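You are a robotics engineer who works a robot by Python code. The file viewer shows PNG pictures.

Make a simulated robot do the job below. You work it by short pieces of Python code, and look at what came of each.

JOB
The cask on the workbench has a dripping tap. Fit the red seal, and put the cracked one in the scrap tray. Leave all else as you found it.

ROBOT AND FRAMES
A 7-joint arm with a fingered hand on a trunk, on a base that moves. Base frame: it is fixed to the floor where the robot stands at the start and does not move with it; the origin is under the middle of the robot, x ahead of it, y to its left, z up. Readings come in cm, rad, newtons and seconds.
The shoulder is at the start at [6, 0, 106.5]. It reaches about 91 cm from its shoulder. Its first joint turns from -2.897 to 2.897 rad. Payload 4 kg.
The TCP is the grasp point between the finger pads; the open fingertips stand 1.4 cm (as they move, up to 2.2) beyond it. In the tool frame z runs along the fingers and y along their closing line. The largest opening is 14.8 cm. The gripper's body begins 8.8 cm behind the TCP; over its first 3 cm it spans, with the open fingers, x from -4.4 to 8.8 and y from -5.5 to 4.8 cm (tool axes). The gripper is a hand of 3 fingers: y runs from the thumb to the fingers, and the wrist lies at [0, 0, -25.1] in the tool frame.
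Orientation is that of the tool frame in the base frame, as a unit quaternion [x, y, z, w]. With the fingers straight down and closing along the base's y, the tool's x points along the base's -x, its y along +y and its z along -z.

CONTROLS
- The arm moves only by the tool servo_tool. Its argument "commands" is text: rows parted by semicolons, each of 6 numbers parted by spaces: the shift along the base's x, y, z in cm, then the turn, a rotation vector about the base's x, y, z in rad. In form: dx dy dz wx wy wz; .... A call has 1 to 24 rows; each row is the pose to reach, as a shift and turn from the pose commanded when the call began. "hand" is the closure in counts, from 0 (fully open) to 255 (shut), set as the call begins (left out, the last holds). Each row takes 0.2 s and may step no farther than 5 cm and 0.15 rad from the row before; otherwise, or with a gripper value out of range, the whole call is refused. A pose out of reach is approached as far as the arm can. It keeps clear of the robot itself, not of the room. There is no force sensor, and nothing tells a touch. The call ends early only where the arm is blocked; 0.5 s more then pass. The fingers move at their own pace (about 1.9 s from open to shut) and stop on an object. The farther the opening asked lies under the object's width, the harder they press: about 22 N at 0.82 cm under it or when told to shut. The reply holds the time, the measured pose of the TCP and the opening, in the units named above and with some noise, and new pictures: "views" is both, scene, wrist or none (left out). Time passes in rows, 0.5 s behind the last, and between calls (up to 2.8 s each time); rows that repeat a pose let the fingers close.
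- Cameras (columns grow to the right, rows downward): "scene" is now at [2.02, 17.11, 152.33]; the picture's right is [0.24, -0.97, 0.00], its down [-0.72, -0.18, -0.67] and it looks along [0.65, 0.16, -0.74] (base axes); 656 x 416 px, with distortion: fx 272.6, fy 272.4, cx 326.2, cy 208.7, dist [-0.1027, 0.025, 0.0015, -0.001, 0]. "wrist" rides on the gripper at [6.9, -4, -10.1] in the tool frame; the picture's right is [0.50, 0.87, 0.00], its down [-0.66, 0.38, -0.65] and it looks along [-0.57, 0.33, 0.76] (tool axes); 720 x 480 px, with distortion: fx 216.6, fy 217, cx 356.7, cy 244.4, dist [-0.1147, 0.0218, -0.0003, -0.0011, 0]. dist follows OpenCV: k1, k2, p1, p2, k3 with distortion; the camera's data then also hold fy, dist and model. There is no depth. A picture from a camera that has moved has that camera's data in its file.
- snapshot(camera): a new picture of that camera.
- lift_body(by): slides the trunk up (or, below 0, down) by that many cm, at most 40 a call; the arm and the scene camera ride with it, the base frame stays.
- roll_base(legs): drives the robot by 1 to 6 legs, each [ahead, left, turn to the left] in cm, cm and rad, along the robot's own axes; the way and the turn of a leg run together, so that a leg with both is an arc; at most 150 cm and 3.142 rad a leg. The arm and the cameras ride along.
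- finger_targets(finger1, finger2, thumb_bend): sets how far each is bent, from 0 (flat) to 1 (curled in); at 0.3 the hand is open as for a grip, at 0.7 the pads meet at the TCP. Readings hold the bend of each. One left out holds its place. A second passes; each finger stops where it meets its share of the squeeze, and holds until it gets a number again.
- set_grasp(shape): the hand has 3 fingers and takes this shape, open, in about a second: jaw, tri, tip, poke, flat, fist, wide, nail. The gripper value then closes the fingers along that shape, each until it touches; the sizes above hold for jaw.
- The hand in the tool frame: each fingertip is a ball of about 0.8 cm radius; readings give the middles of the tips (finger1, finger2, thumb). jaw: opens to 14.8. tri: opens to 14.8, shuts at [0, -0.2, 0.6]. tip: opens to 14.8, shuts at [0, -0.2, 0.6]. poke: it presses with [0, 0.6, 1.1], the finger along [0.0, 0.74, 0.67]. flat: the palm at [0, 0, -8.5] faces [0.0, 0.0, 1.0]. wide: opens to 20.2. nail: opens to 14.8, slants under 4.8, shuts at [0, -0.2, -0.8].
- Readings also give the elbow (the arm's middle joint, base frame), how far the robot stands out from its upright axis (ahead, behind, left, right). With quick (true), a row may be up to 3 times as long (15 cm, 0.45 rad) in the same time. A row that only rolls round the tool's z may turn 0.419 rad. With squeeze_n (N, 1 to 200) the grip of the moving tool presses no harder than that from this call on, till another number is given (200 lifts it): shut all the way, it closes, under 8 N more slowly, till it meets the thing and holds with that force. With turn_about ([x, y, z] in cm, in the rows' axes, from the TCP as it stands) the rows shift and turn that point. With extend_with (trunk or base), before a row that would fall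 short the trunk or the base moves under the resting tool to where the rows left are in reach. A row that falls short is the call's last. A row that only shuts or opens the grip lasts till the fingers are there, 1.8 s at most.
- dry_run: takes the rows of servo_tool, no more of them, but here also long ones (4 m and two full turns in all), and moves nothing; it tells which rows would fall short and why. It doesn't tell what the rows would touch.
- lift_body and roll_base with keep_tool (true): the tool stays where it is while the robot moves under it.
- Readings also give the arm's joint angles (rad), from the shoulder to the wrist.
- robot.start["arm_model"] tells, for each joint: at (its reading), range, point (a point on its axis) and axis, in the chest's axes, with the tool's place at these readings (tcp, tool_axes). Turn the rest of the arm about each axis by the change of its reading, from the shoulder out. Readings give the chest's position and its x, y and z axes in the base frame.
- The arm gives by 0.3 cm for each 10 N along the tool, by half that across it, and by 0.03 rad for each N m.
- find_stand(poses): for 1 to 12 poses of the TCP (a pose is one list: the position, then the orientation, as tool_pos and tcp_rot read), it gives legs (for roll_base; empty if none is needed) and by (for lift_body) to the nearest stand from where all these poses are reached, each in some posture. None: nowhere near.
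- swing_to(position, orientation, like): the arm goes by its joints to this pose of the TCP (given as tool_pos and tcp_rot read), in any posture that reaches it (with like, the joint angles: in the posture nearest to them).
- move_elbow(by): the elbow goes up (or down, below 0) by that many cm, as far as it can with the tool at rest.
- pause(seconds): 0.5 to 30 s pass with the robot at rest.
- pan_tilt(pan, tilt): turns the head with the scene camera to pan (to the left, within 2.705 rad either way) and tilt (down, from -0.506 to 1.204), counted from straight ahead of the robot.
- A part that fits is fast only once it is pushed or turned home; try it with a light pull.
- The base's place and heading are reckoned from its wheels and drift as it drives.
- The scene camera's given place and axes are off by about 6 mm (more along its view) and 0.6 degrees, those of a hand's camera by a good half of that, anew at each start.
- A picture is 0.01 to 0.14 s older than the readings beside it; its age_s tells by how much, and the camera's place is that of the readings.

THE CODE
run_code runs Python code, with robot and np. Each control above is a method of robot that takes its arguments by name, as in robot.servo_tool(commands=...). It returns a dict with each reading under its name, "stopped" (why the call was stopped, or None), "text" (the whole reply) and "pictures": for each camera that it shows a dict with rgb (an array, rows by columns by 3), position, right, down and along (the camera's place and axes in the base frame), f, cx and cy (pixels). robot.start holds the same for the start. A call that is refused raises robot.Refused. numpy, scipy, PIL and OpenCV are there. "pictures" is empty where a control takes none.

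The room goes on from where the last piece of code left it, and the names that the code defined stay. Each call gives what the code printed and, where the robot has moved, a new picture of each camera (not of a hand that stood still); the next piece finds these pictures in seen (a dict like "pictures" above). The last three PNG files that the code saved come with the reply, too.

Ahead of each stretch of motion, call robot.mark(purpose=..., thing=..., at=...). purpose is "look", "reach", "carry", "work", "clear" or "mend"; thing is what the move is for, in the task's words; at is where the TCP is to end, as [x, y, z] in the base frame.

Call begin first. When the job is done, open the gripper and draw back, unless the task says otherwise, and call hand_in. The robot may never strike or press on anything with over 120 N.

Request:
begin()

```text
The code runs in /workdir/runs/start0.
time_s: 0.0
tool_pos: [39.18, 5.38, 110.92]
tcp_rot: [-0.001, 1.0, -0.001, 0.001]
gripper_width: 14.79
shape: jaw
bend: [0.3, 0.3, 0.3]
fingertips: [[7.13, 4.08, 0.64], [-7.06, 4.06, 0.6], [-0.01, -8.23, 0.66]]
joint angles: [-0.098, -0.066, 0.061, 1.885, 0.002, 1.323, -1.412]
elbow: [7.29, 0.47, 140.08]
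trunk travel left (down, up): [-50.0, 9.0]
robot x, y, heading: [0.03, 0.01, 0.002]
stands out: [47.5, 28.5, 34.0, 26.1]
chest position: [-0.03, -0.03, 106.47]
chest axes: [[1.0, 0.0, 0.0], [0.0, 1.0, -0.0001], [0.0, 0.0001, 1.0]]
head pan, tilt: [0.244, 0.838]
at 0 s; pictures: scene, wrist
```

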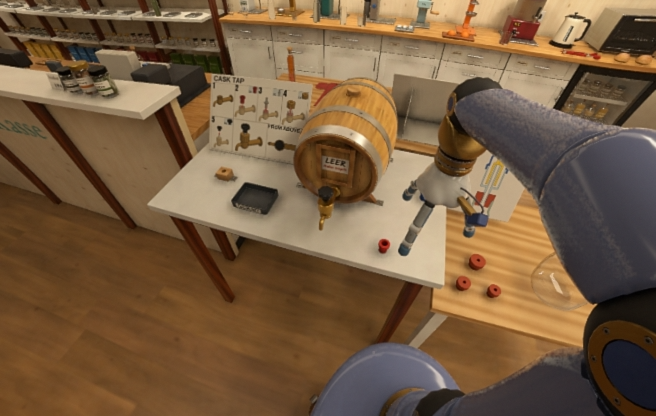

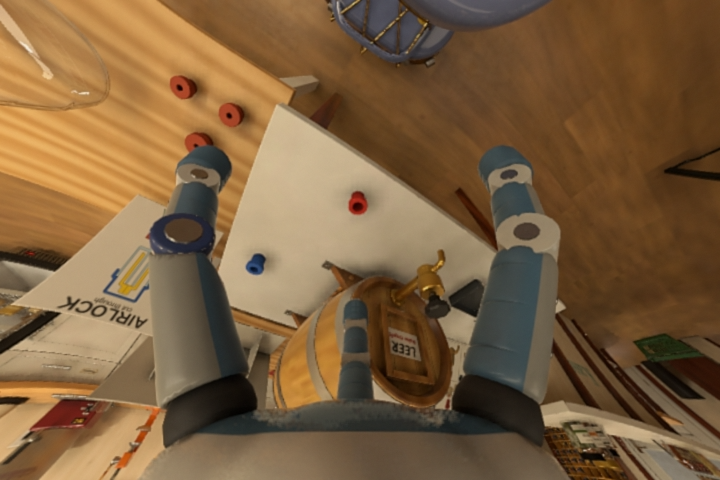

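```python
from PIL import Image
import cv2
print(robot.start.keys())
p=robot.start['pictures']
for k in p:
    print(k,{a:(b if a!='rgb' else b.shape) for a,b in p[k].items()})
print(robot.start['arm_model'])
def crop(pic,box,s,name):
    im=Image.fromarray(pic['rgb']).crop(box)
    im=im.resize((int(im.width*s),int(im.height*s)),Image.LANCZOS); im.save(name)
crop(p['scene'],(190,60,330,180),8,'a.png')
crop(p['scene'],(200,140,430,270),5,'b.png')
crop(p['wrist'],(320,170,520,370),5,'c.png')
```

```text
dict_keys(['stopped', 'text', 'time_s', 'tool_pos', 'tcp_rot', 'gripper_width', 'shape', 'bend', 'fingertips', 'joint angles', 'elbow', 'trunk travel left (down, up)', 'robot x, y, heading', 'stands out', 'chest position', 'chest axes', 'head pan, tilt', 'pictures', 'arm_model'])
scene {'position': array([  2.02,  17.11, 152.33]), 'right': array([ 2.424e-01, -9.702e-01,  1.000e-04]), 'down': array([-0.7215, -0.1803, -0.6686]), 'along': array([ 0.6487,  0.162 , -0.7436]), 'f': 272.6, 'cx': 326.2, 'cy': 208.7, 'fy': 272.4, 'dist': array([-0.1027,  0.025 ,  0.0015, -0.001 ,  0.    ]), 'model': 'radial', 'age_s': 0.084, 'rgb': (416, 656, 3)}
wrist {'position': array([ 32.2 ,   1.6 , 121.01]), 'right': array([-4.995e-01,  8.663e-01, -7.000e-04]), 'down': array([0.6545, 0.3779, 0.6548]), 'along': array([ 0.5675,  0.3266, -0.7558]), 'f': 216.6, 'cx': 356.7, 'cy': 244.4, 'fy': 217.0, 'dist': array([-0.1147,  0.0218, -0.0003, -0.0011,  0.    ]), 'model': 'radial', 'age_s': 0.106, 'rgb': (480, 720, 3)}
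{'at': [-0.09809, -0.06667, 0.06091, 1.88461, 0.00192, 1.32313, -1.41197], 'range': [[-2.86234, 2.86234], [-1.46608, 2.05949], [-2.56563, 2.56563], [0.03491, 2.56563], [-2.86234, 2.86234], [-2.00713, 2.00713], [-3.00197, 3.00197]], 'point': [[6.0, -0.01, -16.17], [6.0, -0.01, 0.02], [5.33, -0.07, 10.1], [7.36, 0.35, 33.85], [18.15, 2.08, 34.86], [39.21, 5.44, 29.48], [39.21, 5.42, 22.48]], 'axis': [[0.0, 0.0001, -1.0], [-0.098, 0.9952, 0.0001], [-0.0664, -0.0066, 0.9978], [-0.1583, 0.9874, -0.004], [0.9575, 0.1526, -0.2446], [-0.1579, 0.9875, -0.0022], [0.001, -0.0021, -1.0]], 'slides': [False, False, False, False, False, False, False], 'tcp': [39.23, 5.38, 4.41], 'tool_axes': [[-1.0, 0.0002, -0.001], [0.0002, 1.0, -0.0021], [0.001, -0.0021, -1.0]]}
at 0 s; pictures: a.png, b.png, c.png
```

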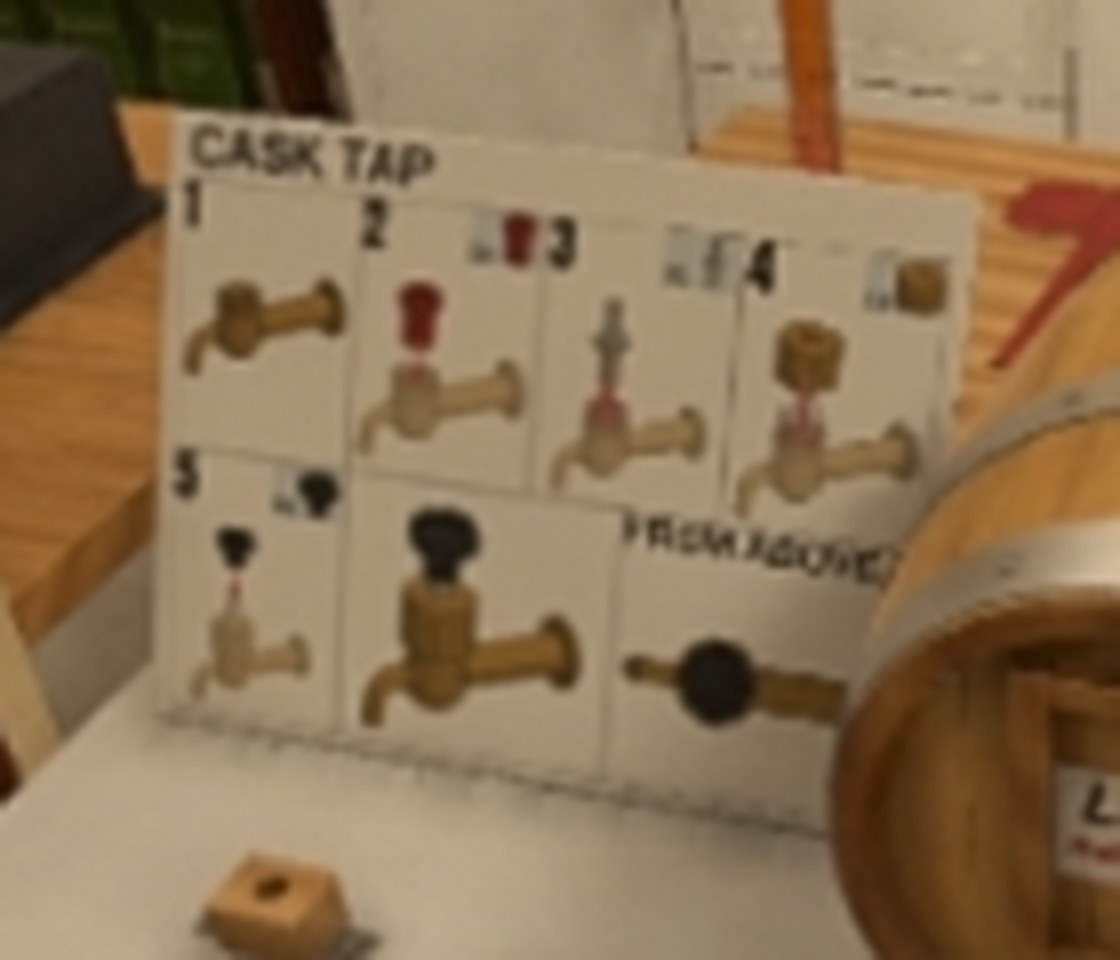

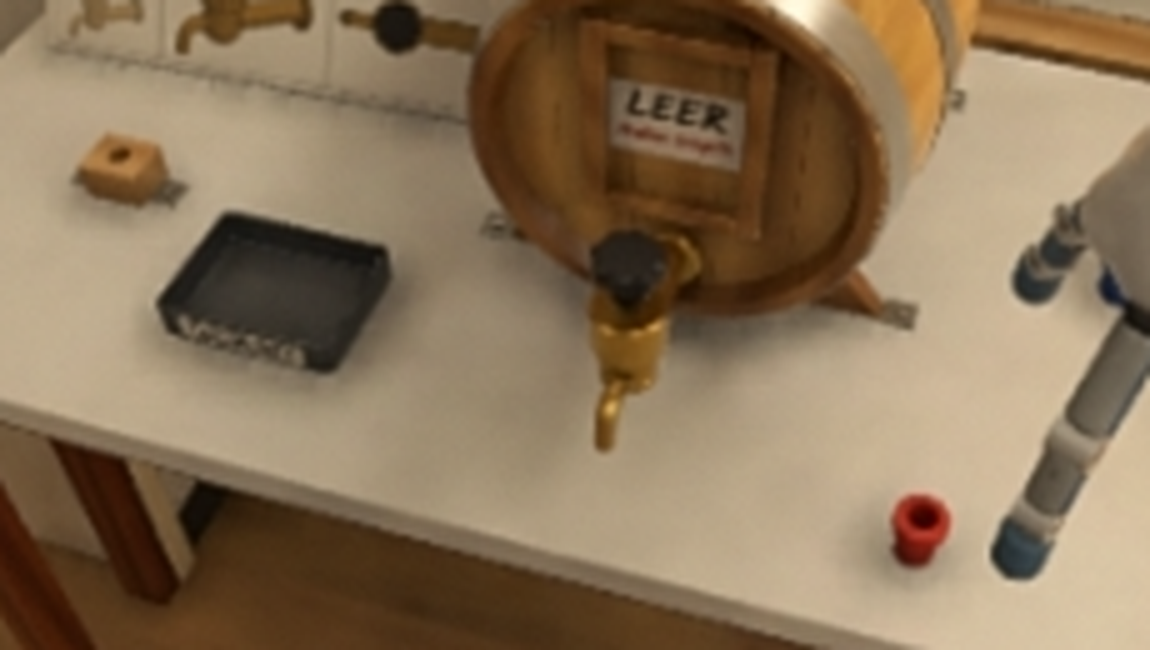

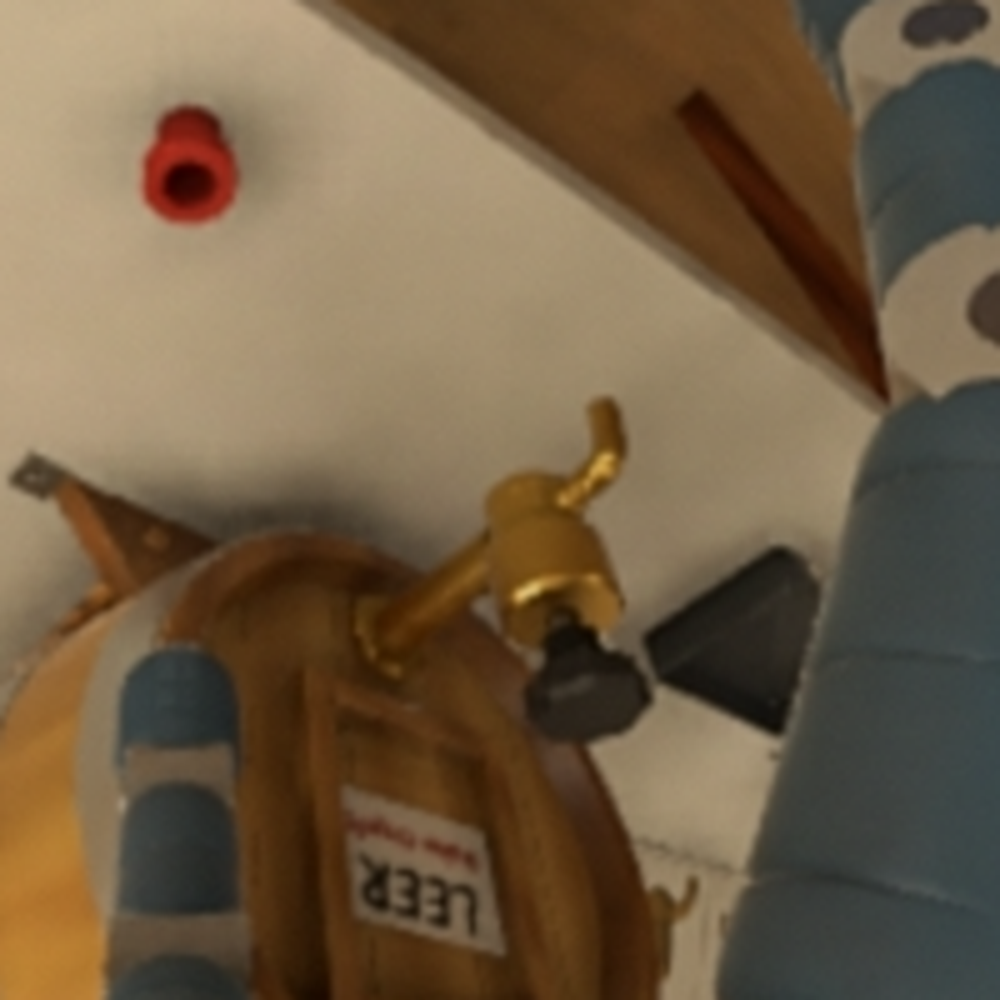

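```python
from scipy.spatial.transform import Rotation as Rot
def K(p): return np.array([[p['f'],0,p['cx']],[0,p.get('fy',p['f']),p['cy']],[0,0,1.]])
def Rm(p):
    R=np.stack([p['right'],p['down'],p['along']],1)
    u,s,vt=np.linalg.svd(R); return u@vt
def ray(p,uv):
    n=cv2.undistortPointsIter(np.array([[uv]],float),K(p),np.array(p['dist']),None,None,(3,100,1e-9))[0,0]
    d=Rm(p)@np.array([n[0],n[1],1]); return np.array(p['position'],float),d/np.linalg.norm(d)
def proj(p,X):
    X=np.atleast_2d(np.array(X,float)); c=(X-p['position'])@Rm(p)
    return cv2.projectPoints(c,np.zeros(3),np.zeros(3),K(p),np.array(p['dist']))[0][:,0]
def tri(*obs):
    A=np.zeros((3,3));b=np.zeros(3);rs=[]
    for p,uv in obs:
        o,d=ray(p,uv);M=np.eye(3)-np.outer(d,d);A+=M;b+=M@o;rs.append((o,M))
    X=np.linalg.solve(A,b);return X.round(2),[round(float(np.linalg.norm(M@(X-o))),2) for o,M in rs]
def onz(p,uv,z):
    o,d=ray(p,uv);return (o+d*(z-o[2])/d[2]).round(2)
def avg(cam,n=8):
    ps=[robot.snapshot(camera=cam)['pictures'][cam] for i in range(n)]
    q=dict(ps[-1]);q['rgb']=np.mean([a['rgb'] for a in ps],0).round().astype(np.uint8)
    for k in('position','right','down','along'):q[k]=np.mean([a[k] for a in ps],0)
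    return q
def crop(pic,box,s,name,grid=10,pts=None,gain=1.0):
    x0,y0,x1,y1=[int(v) for v in box]
    a=pic['rgb']
    im=Image.fromarray(a).crop((x0,y0,x1,y1))
    im=np.array(im.resize((int(im.width*s),int(im.height*s)),Image.BICUBIC))
    if gain!=1.0: im=(255*(im/255.)**(1/gain)).astype(np.uint8)
    if grid:
        for x in range((x0//grid+1)*grid,x1,grid):
            X=int((x-x0+.5)*s);cv2.line(im,(X,0),(X,8),(0,255,255),1);cv2.putText(im,str(x),(X-12,20),0,0.4,(0,255,255),1)
        for y in range((y0//grid+1)*grid,y1,grid):
            Y=int((y-y0+.5)*s);cv2.line(im,(0,Y),(8,Y),(0,255,255),1);cv2.putText(im,str(y),(10,Y+4),0,0.4,(0,255,255),1)
    if pts is not None:
        for u,v in pts: cv2.circle(im,(int((u-x0+.5)*s),int((v-y0+.5)*s)),1,(0,255,0),-1)
    Image.fromarray(im).save(name)
S0=avg('scene');W0=avg('wrist')
crop(S0,(300,175,400,260),10,'a.png',gain=1.3)
crop(W0,(340,180,470,330),7,'b.png',gain=1.3)
crop(S0,(205,70,315,165),10,'c.png')
print(S0['position'],W0['position'])
```

```text
[  2.02  17.11 152.33] [ 32.2    1.6  121.01]
at 0 s; pictures: a.png, b.png, c.png
```

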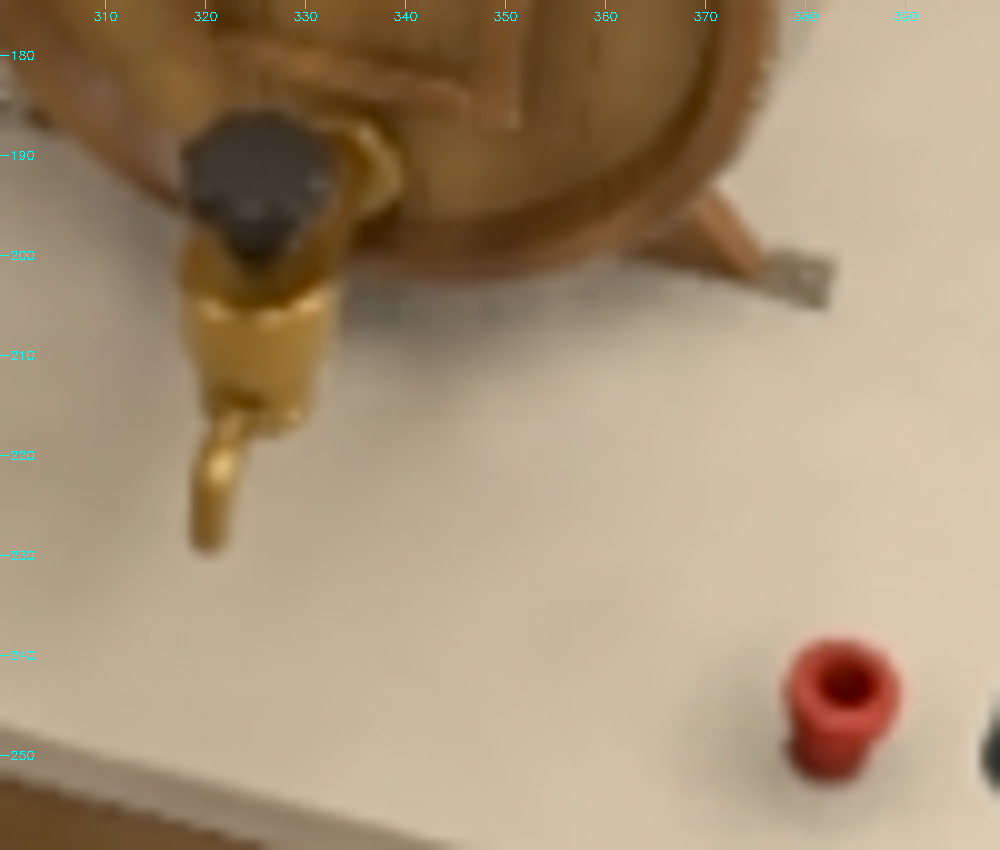

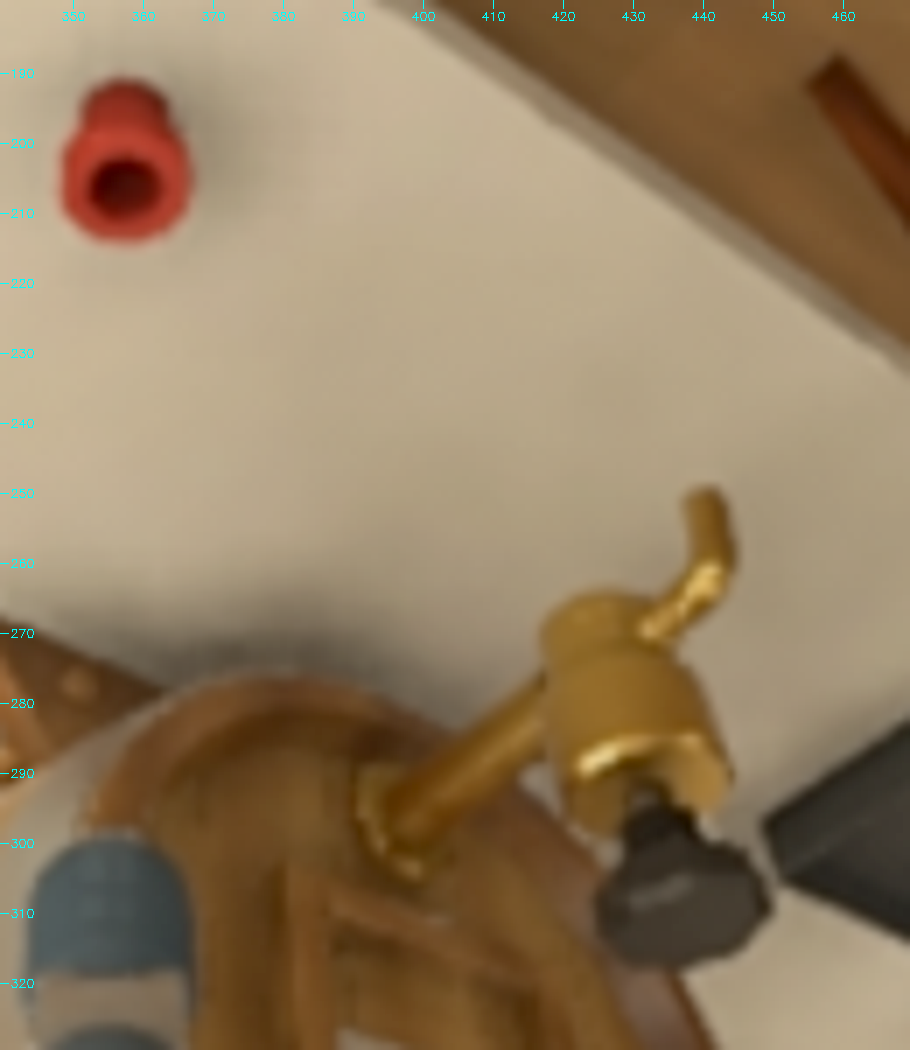

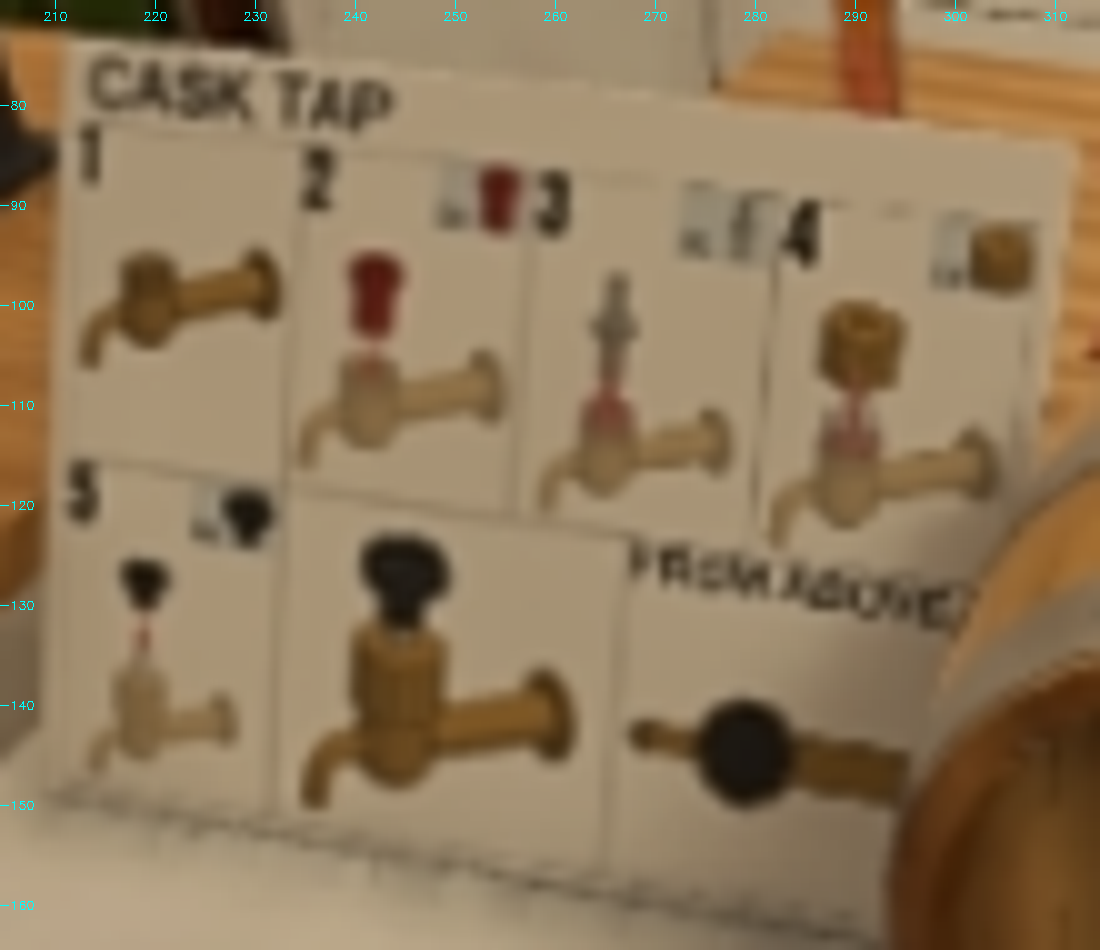

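```python
print('seal top',tri((S0,(383.9,243.0)),(W0,(357.5,206.2))))
print('seal bottom',tri((S0,(382.3,249.2)),(W0,(357.3,196.3))))
print('knob top',tri((S0,(325.3,190.8)),(W0,(437.5,311.3))))
print('cap top',tri((S0,(325.4,200.5)),(W0,(432.5,292))))
print('spout',tri((S0,(320.2,228.5)),(W0,(440,250.5))))
print('flange',tri((S0,(334.5,191)),(W0,(396.5,297))))
print('bracket',tri((S0,(379.5,202.3)),(W0,(326.5,265))))
print('corner',tri((S0,(444,287)),(W0,(277,104))))
crop(S0,(140,130,470,310),3.5,'a.png',grid=20)
crop(W0,(200,80,580,420),3,'b.png',grid=20)
```

```text
seal top (array([49.62, 11.78, 87.45]), [0.09, 0.09])
seal bottom (array([49.51, 11.7 , 84.26]), [0.19, 0.19])
knob top (array([ 53.46,  30.17, 100.8 ]), [0.16, 0.16])
cap top (array([53.41, 30.17, 96.85]), [0.02, 0.02])
spout (array([48.96, 30.63, 89.39]), [0.01, 0.01])
flange (array([62.58, 29.49, 92.28]), [0.19, 0.19])
bracket (array([70.21, 14.78, 83.06]), [0.21, 0.21])
corner (array([42.1 , -6.87, 82.87]), [0.18, 0.18])
at 0 s; pictures: a.png, b.png
```

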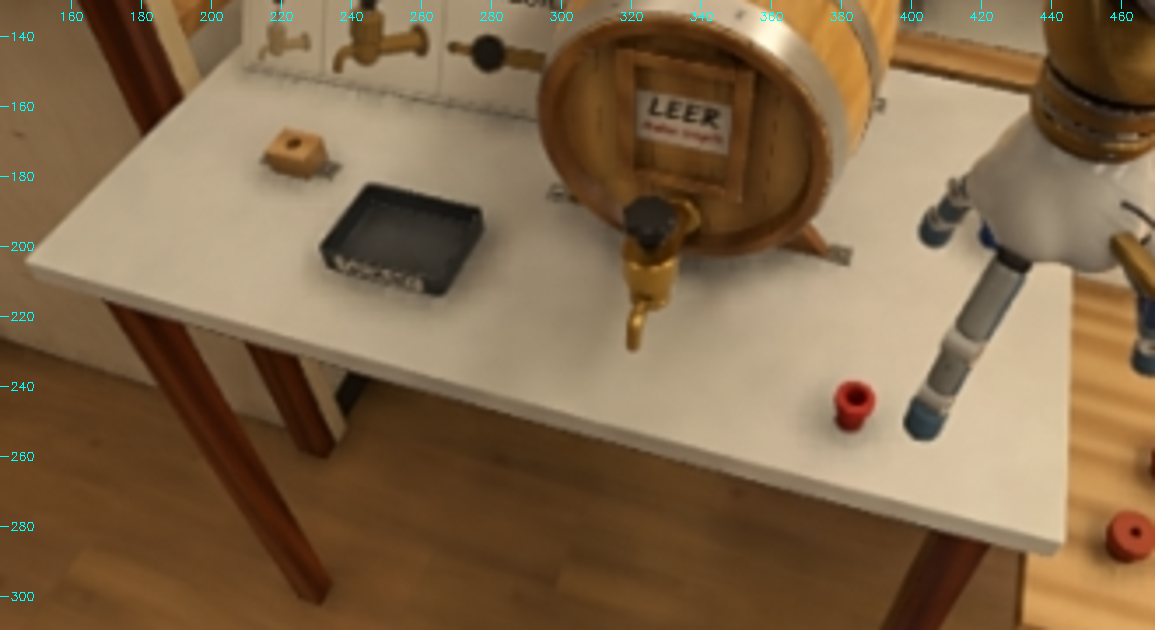

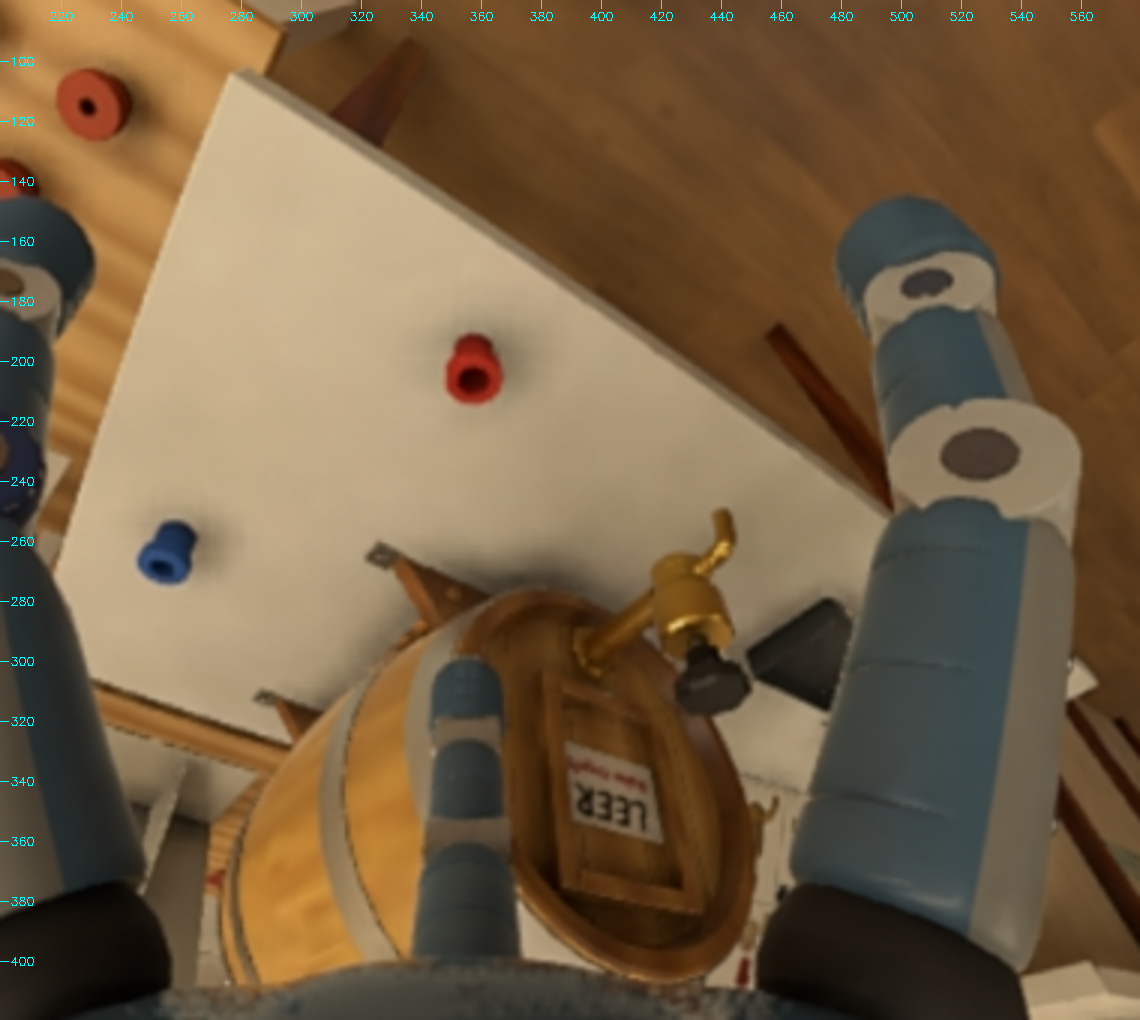

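```python
zt=83.0
for n,uv,z in [('tray FL',(232,199.5),85.5),('tray BL',(245,182),85.5),('tray BR',(277.5,188.5),85.5),('tray FR',(267,208.5),85.5),('tray FRb',(265.5,213.5),83),('block hole',(223.8,170.7),86.5),('block base',(228,180),83),('tbl FL',(148,204),83),('card L',(209,149),83),('card R',(293,163),83),('blue',(423,197),84)]:
    print(n,onz(S0,uv,z))
print('tray corner',tri((S0,(277.5,188.5)),(W0,(448.5,298))),tri((S0,(267,208.5)),(W0,(476,279))))
# cask rim circle: plane x ~ const
for xr in (60.5,61.5,62.5):
    out=[]
    for uv in [(293.5,160),(377.5,178),(342,202.5),(335,130)]:
        o,d=ray(S0,uv);n=np.array([np.cos(-.084),np.sin(-.084),0]);t=(np.array([xr,29.6,0])-o)@n/(d@n);out.append((o+t*d).round(1))
    for uv in [(381,276.5),(420,407),(451,365),(358,345)]:
        o,d=ray(W0,uv);t=(np.array([xr,29.6,0])-o)@n/(d@n);out.append((o+t*d).round(1))
    print(xr,out)
q=[0,1,0,0]
print(robot.find_stand(poses=[[53.4,30.2,100]+q,[53.4,30.2,112]+q,[49.6,11.8,86]+q,[70,72,88]+q,[60,55,88]+q]))
crop(S0,(205,155,290,220),12,'a.png',gain=1.3)
```

```text
tray FL [56.62 64.15 85.5 ]
tray BL [65.88 63.64 85.5 ]
tray BR [65.49 50.76 85.5 ]
tray FR [55.66 50.72 85.5 ]
tray FRb [55.41 51.6  83.  ]
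block hole [68.86 73.72 86.5 ]
block base [67.77 72.36 83.  ]
tbl FL [49.15 95.45 83.  ]
card L [84.3  90.65 83.  ]
card R [83.41 51.29 83.  ]
blue [ 7.544e+01 -7.000e-02  8.400e+01]
tray corner (array([64.08, 50.27, 85.81]), [0.81, 0.81]) (array([53.93, 49.87, 86.39]), [0.8, 0.8])
60.5 [array([ 61.5,  41.8, 102.8]), array([ 59.4,  17. , 102.9]), array([60.2, 26.5, 89.9]), array([ 60.5,  29.4, 115.3]), array([60. , 23.5, 90.9]), array([ 60.4,  28.9, 114.2]), array([ 61.4,  40. , 106.1]), array([ 59.5,  17.6, 107.2])]
61.5 [array([ 62.6,  42.3, 101.9]), array([ 60.4,  17. , 102.1]), array([61.3, 26.7, 88.8]), array([ 61.5,  29.7, 114.7]), array([61.1, 24.4, 89.8]), array([ 61.5,  29.9, 114. ]), array([ 62.5,  41.5, 105.5]), array([ 60.5,  18.2, 106.6])]
62.5 [array([ 63.6,  42.7, 101.1]), array([ 61.4,  17. , 101.2]), array([62.3, 26.9, 87.7]), array([ 62.5,  29.9, 114.1]), array([62.1, 25.2, 88.6]), array([ 62.6,  31. , 113.7]), array([ 63.6,  43. , 105. ]), array([ 61.6,  18.8, 106.1])]
{'stopped': None, 'text': 'legs: [[22.5, 37.5, 0.0]]\nby: 0.0', 'legs': [[22.5, 37.5, 0.0]], 'by': 0.0, 'pictures': {}}
at 0 s; pictures: scene, wrist, a.png
```

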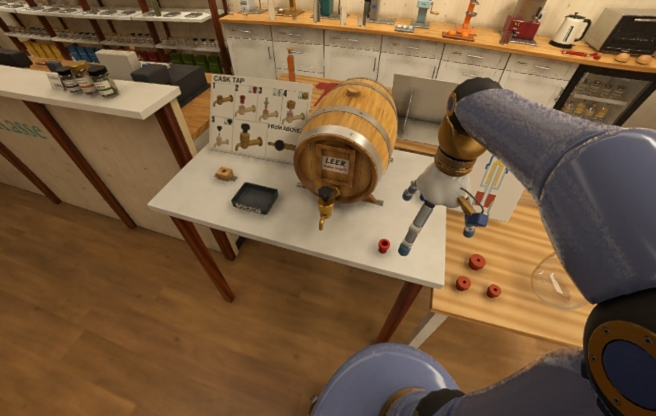

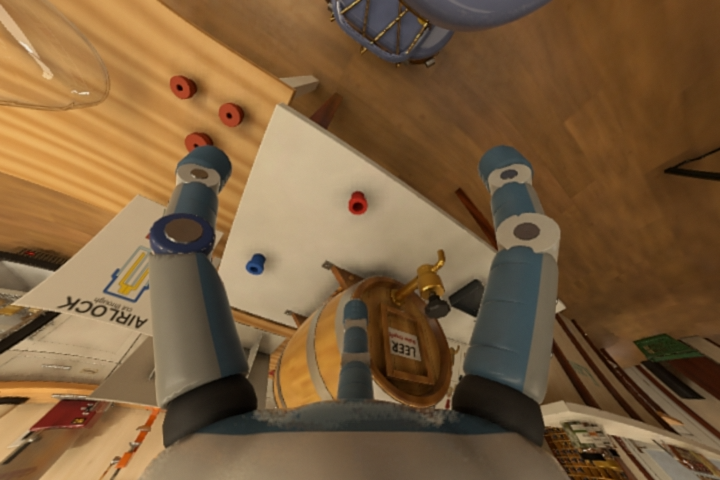

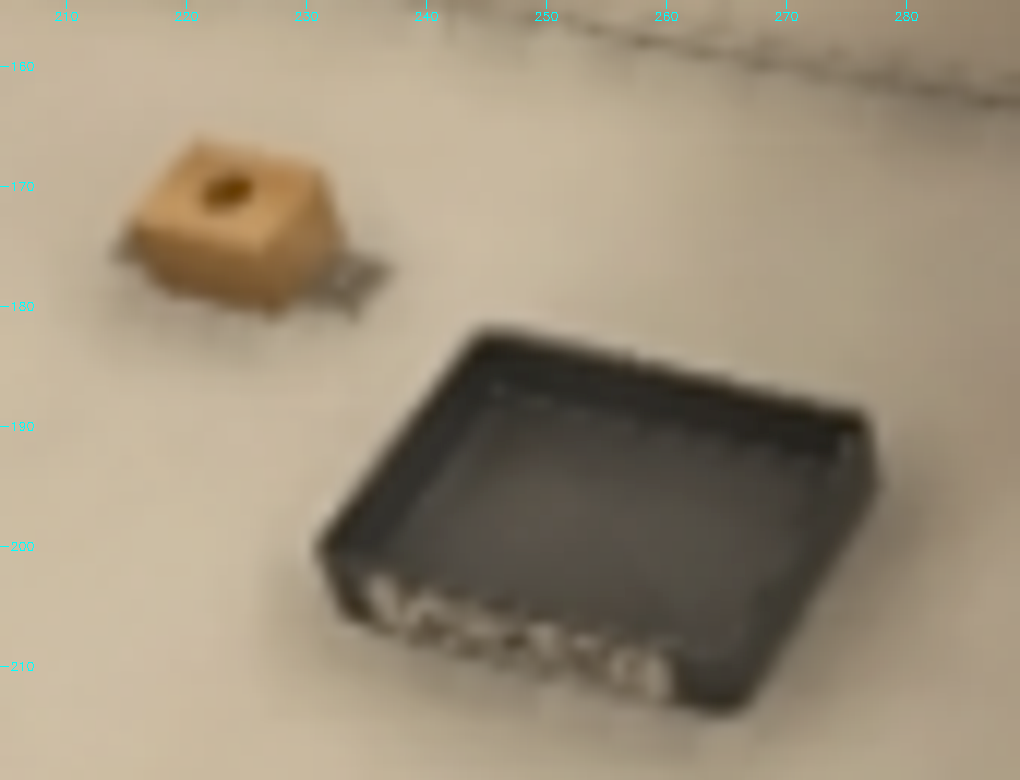

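```python
print(onz(W0,(666,172),0),onz(W0,(715,178),0),onz(S0,(231,301),0),onz(S0,(232,259),0),onz(S0,(236,254),0),onz(W0,(338,95),0),onz(W0,(458,189),0))
am=robot.start['arm_model']
def fk(q):
    T=np.eye(4);pts=[]
    for i in range(7):
        a=np.array(am['axis'][i]);a=a/np.linalg.norm(a);p=np.array(am['point'][i])
        pts.append((T@np.r_[p,1])[:3])
        R=Rot.from_rotvec(a*(q[i]-am['at'][i])).as_matrix();M=np.eye(4);M[:3,:3]=R;M[:3,3]=p-R@p;T=T@M
    return (T@np.r_[am['tcp'],1])[:3],T[:3,:3]@np.array(am['tool_axes']).T,pts
for b in [(12,40),(14,38),(15,40),(16,42)]:
    sh=np.array([b[0]+6,b[1],106.5])
    print(b,[round(float(np.linalg.norm(np.array(t)+[0,0,25.1]-sh)),1) for t in [(53.4,30.2,95),(53.4,30.2,110),(49.6,11.8,86),(68.9,73.7,90),(68.9,73.7,96),(60,57,87)]])
P=np.array(am['point']);print(np.linalg.norm(P[3]-P[1]),np.linalg.norm(P[5]-P[3]))
print(robot.dry_run(commands="14 25 -10 0 0 0; 28 0 -20 0 0 0; 31 0 -20 0 0 0")['text'])
```

```text
[-31.26 197.32   0.  ] [-42.82 227.66   0.  ] [50.84 86.76  0.  ] [77.2  99.21  0.  ] [81.39 98.37  0.  ] [45.57 -1.07  0.  ] [52.09 85.79  0.  ]
(12, 40) [39.2, 46.6, 42.6, 61.6, 62.8, 45.7]
(14, 38) [36.9, 44.7, 39.8, 61.2, 62.3, 44.6]
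(15, 40) [36.5, 44.3, 40.4, 59.2, 60.4, 42.9]
(16, 42) [36.2, 44.1, 41.2, 57.3, 58.5, 41.2]
33.85923950711238 32.54884790587833
every row is in reach
fingertips at the last pose, as now bent (base frame): [[63.1, 9.5, 90.3], [77.3, 9.5, 90.3], [70.2, -2.8, 90.3]]
at 0 s; pictures: scene, wrist
```

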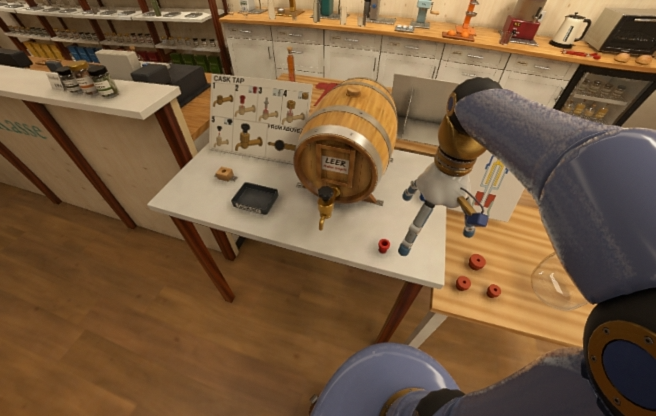

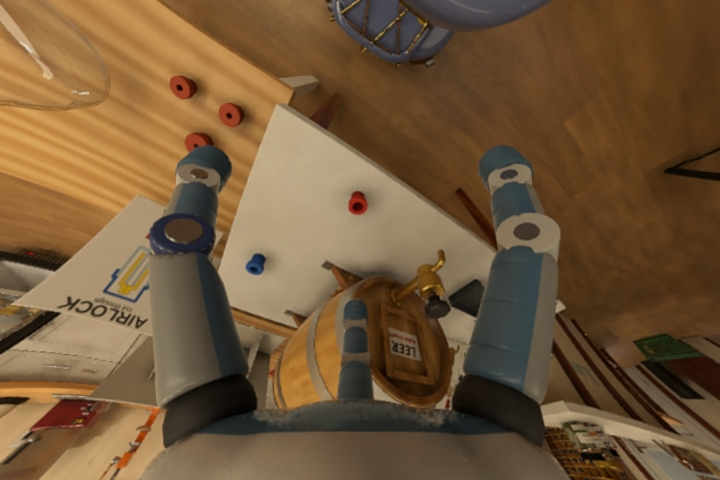

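```python
robot.mark(purpose="reach",thing="cask tap",at=[52.2,46.4,110.9])
r=robot.roll_base(legs=[[13,41,0]])
print(r['text'])
```

```text
time_s: 2.7
tool_pos: [52.02, 46.07, 110.82]
tcp_rot: [-0.002, 1.0, -0.001, 0.001]
gripper_width: 14.79
shape: jaw
bend: [0.3, 0.3, 0.3]
fingertips: [[7.13, 4.08, 0.64], [-7.06, 4.06, 0.6], [-0.01, -8.23, 0.66]]
joint angles: [-0.098, -0.066, 0.061, 1.885, 0.002, 1.323, -1.412]
elbow: [20.31, 40.92, 140.27]
trunk travel left (down, up): [-50.0, 9.0]
robot x, y, heading: [12.4, 40.81, 0.006]
stands out: [47.5, 33.4, 33.9, 29.3]
chest position: [12.87, 40.65, 106.37]
chest axes: [[1.0, 0.0013, 0.0001], [-0.0013, 1.0, 0.0004], [-0.0001, -0.0004, 1.0]]
head pan, tilt: [0.244, 0.838]
at 3 s; pictures: scene, wrist
```

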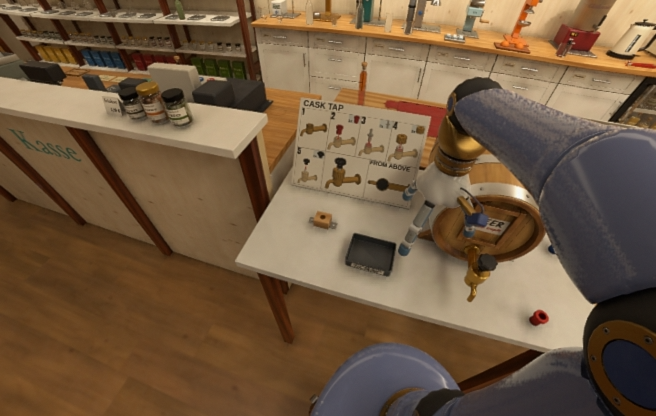

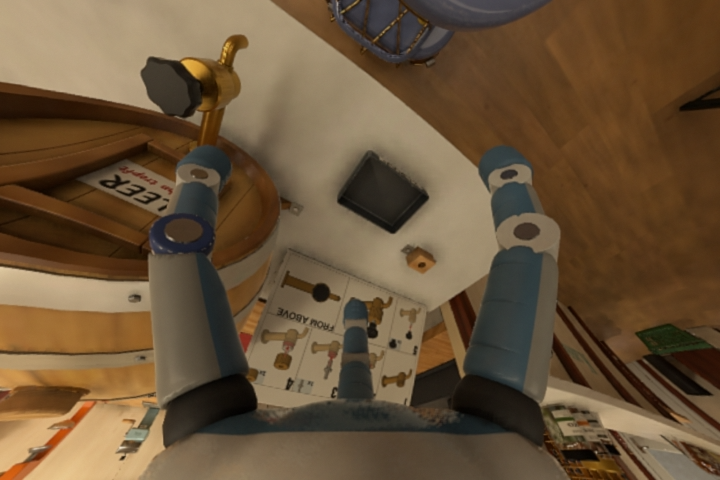

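```python
S1=avg('scene');W1=avg('wrist')
crop(S1,(288,92,436,212),8,'a.png',grid=0,gain=1.2)
im=Image.fromarray(W1['rgb']).crop((240,240,440,420)).rotate(180).resize((1200,1080),Image.BICUBIC);im.save('b.png')
crop(W1,(130,25,260,165),8,'c.png',gain=1.4)
```

```text
at 3 s; pictures: a.png, b.png, c.png
```

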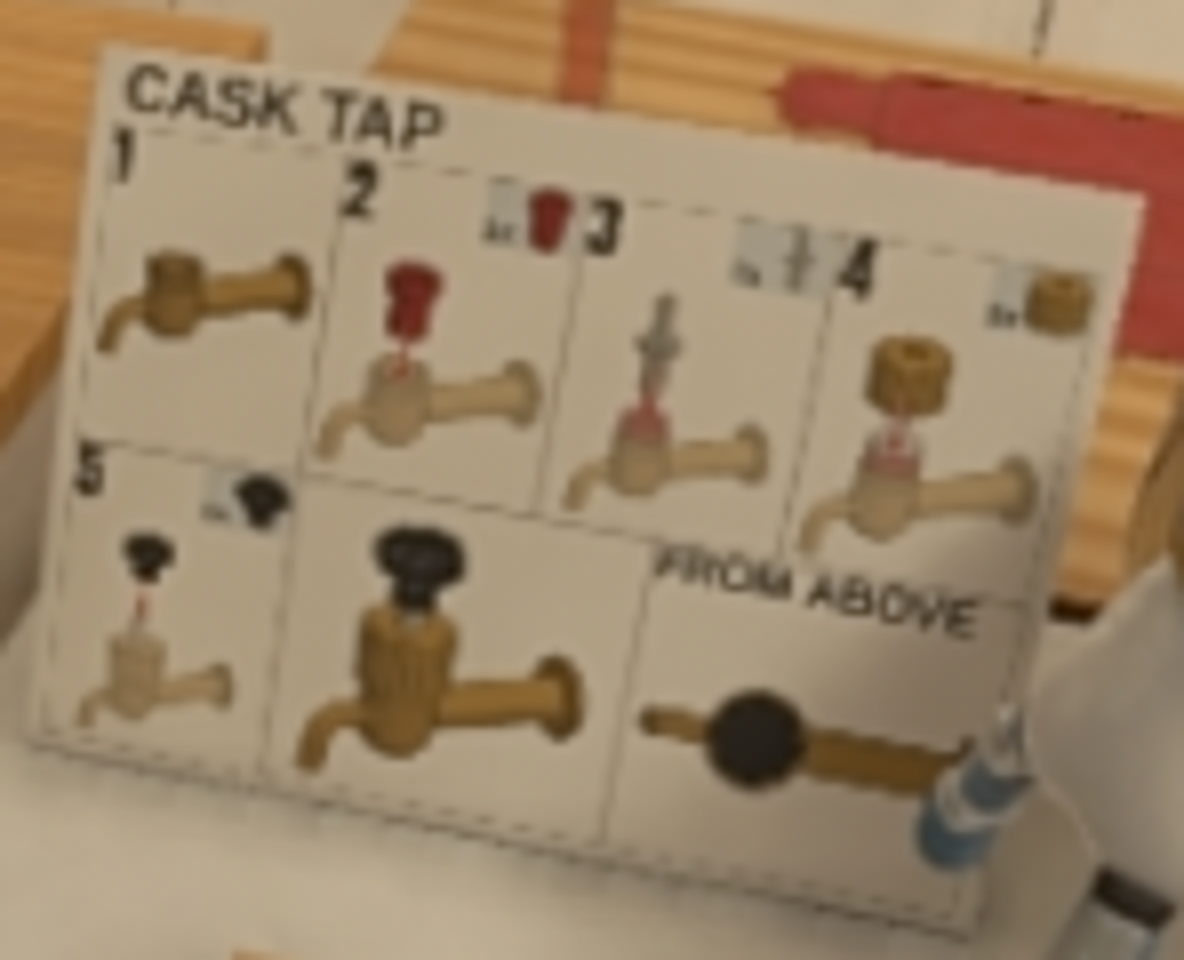

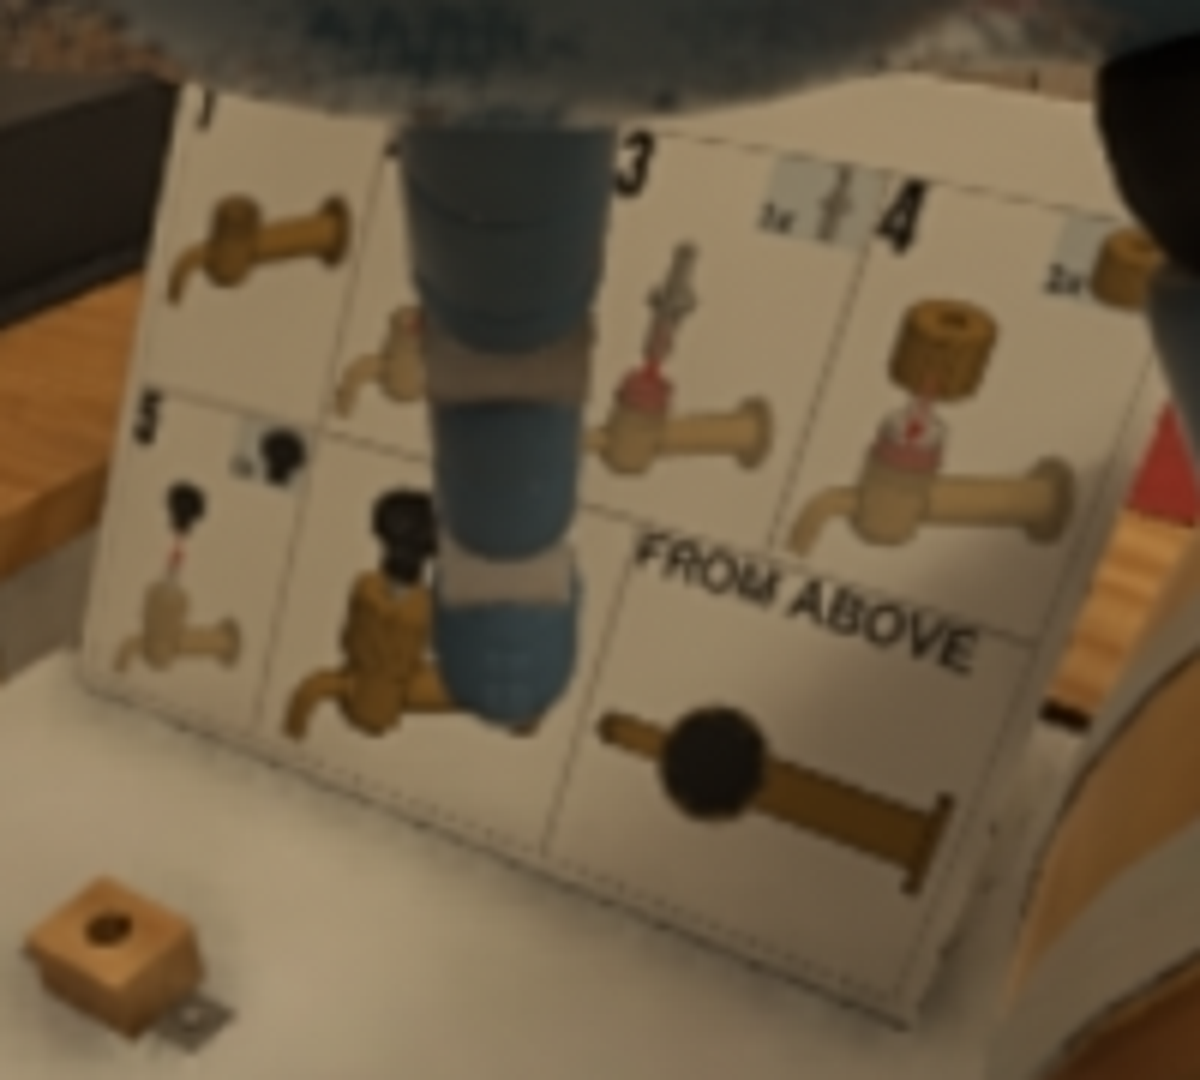

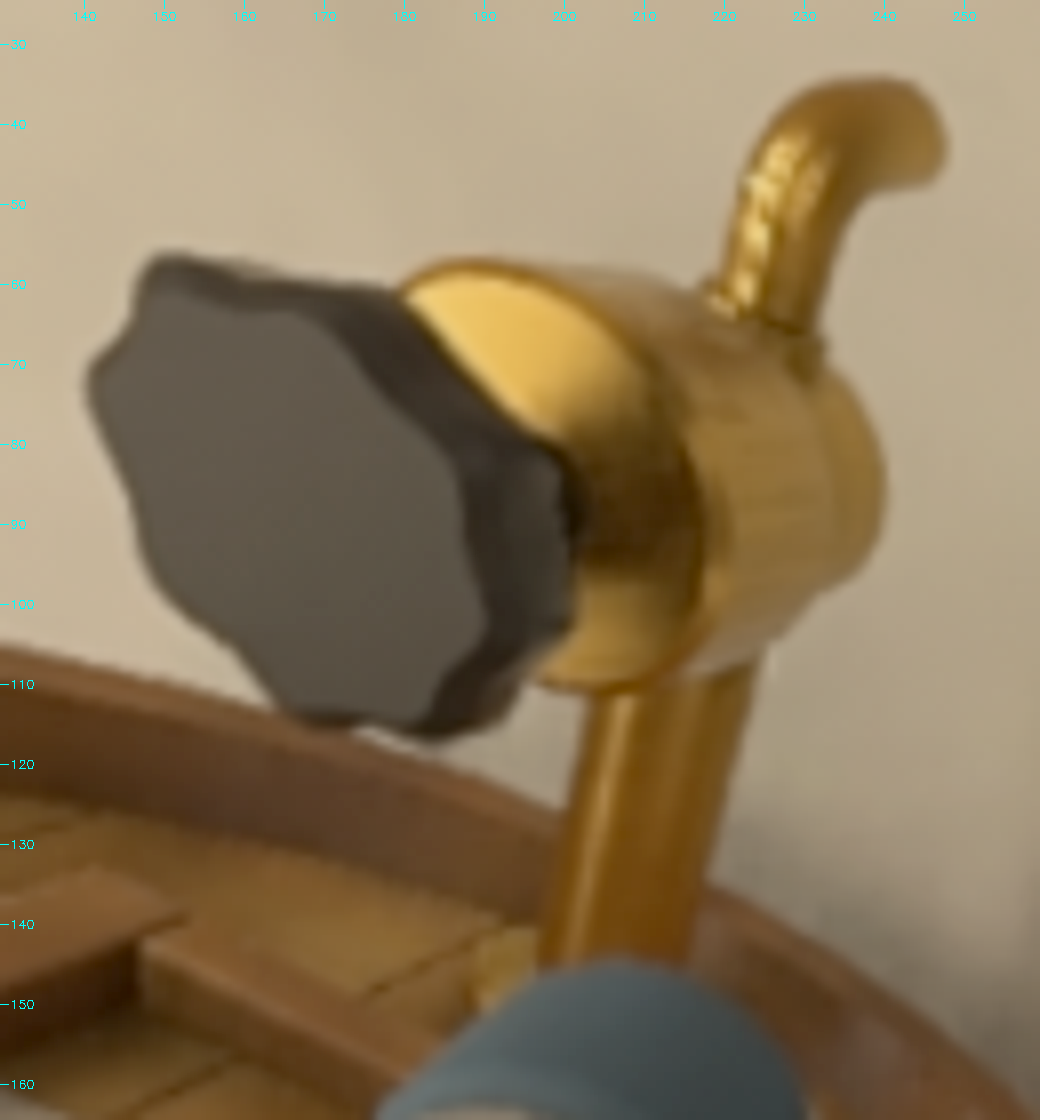

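```python
crop(S1,(455,240,555,335),10,'a.png',gain=1.4)
crop(S1,(300,200,410,285),10,'b.png',gain=1.3)
crop(W1,(330,140,450,285),7,'c.png',gain=1.3)
```

```text
at 3 s; pictures: a.png, b.png, c.png
```

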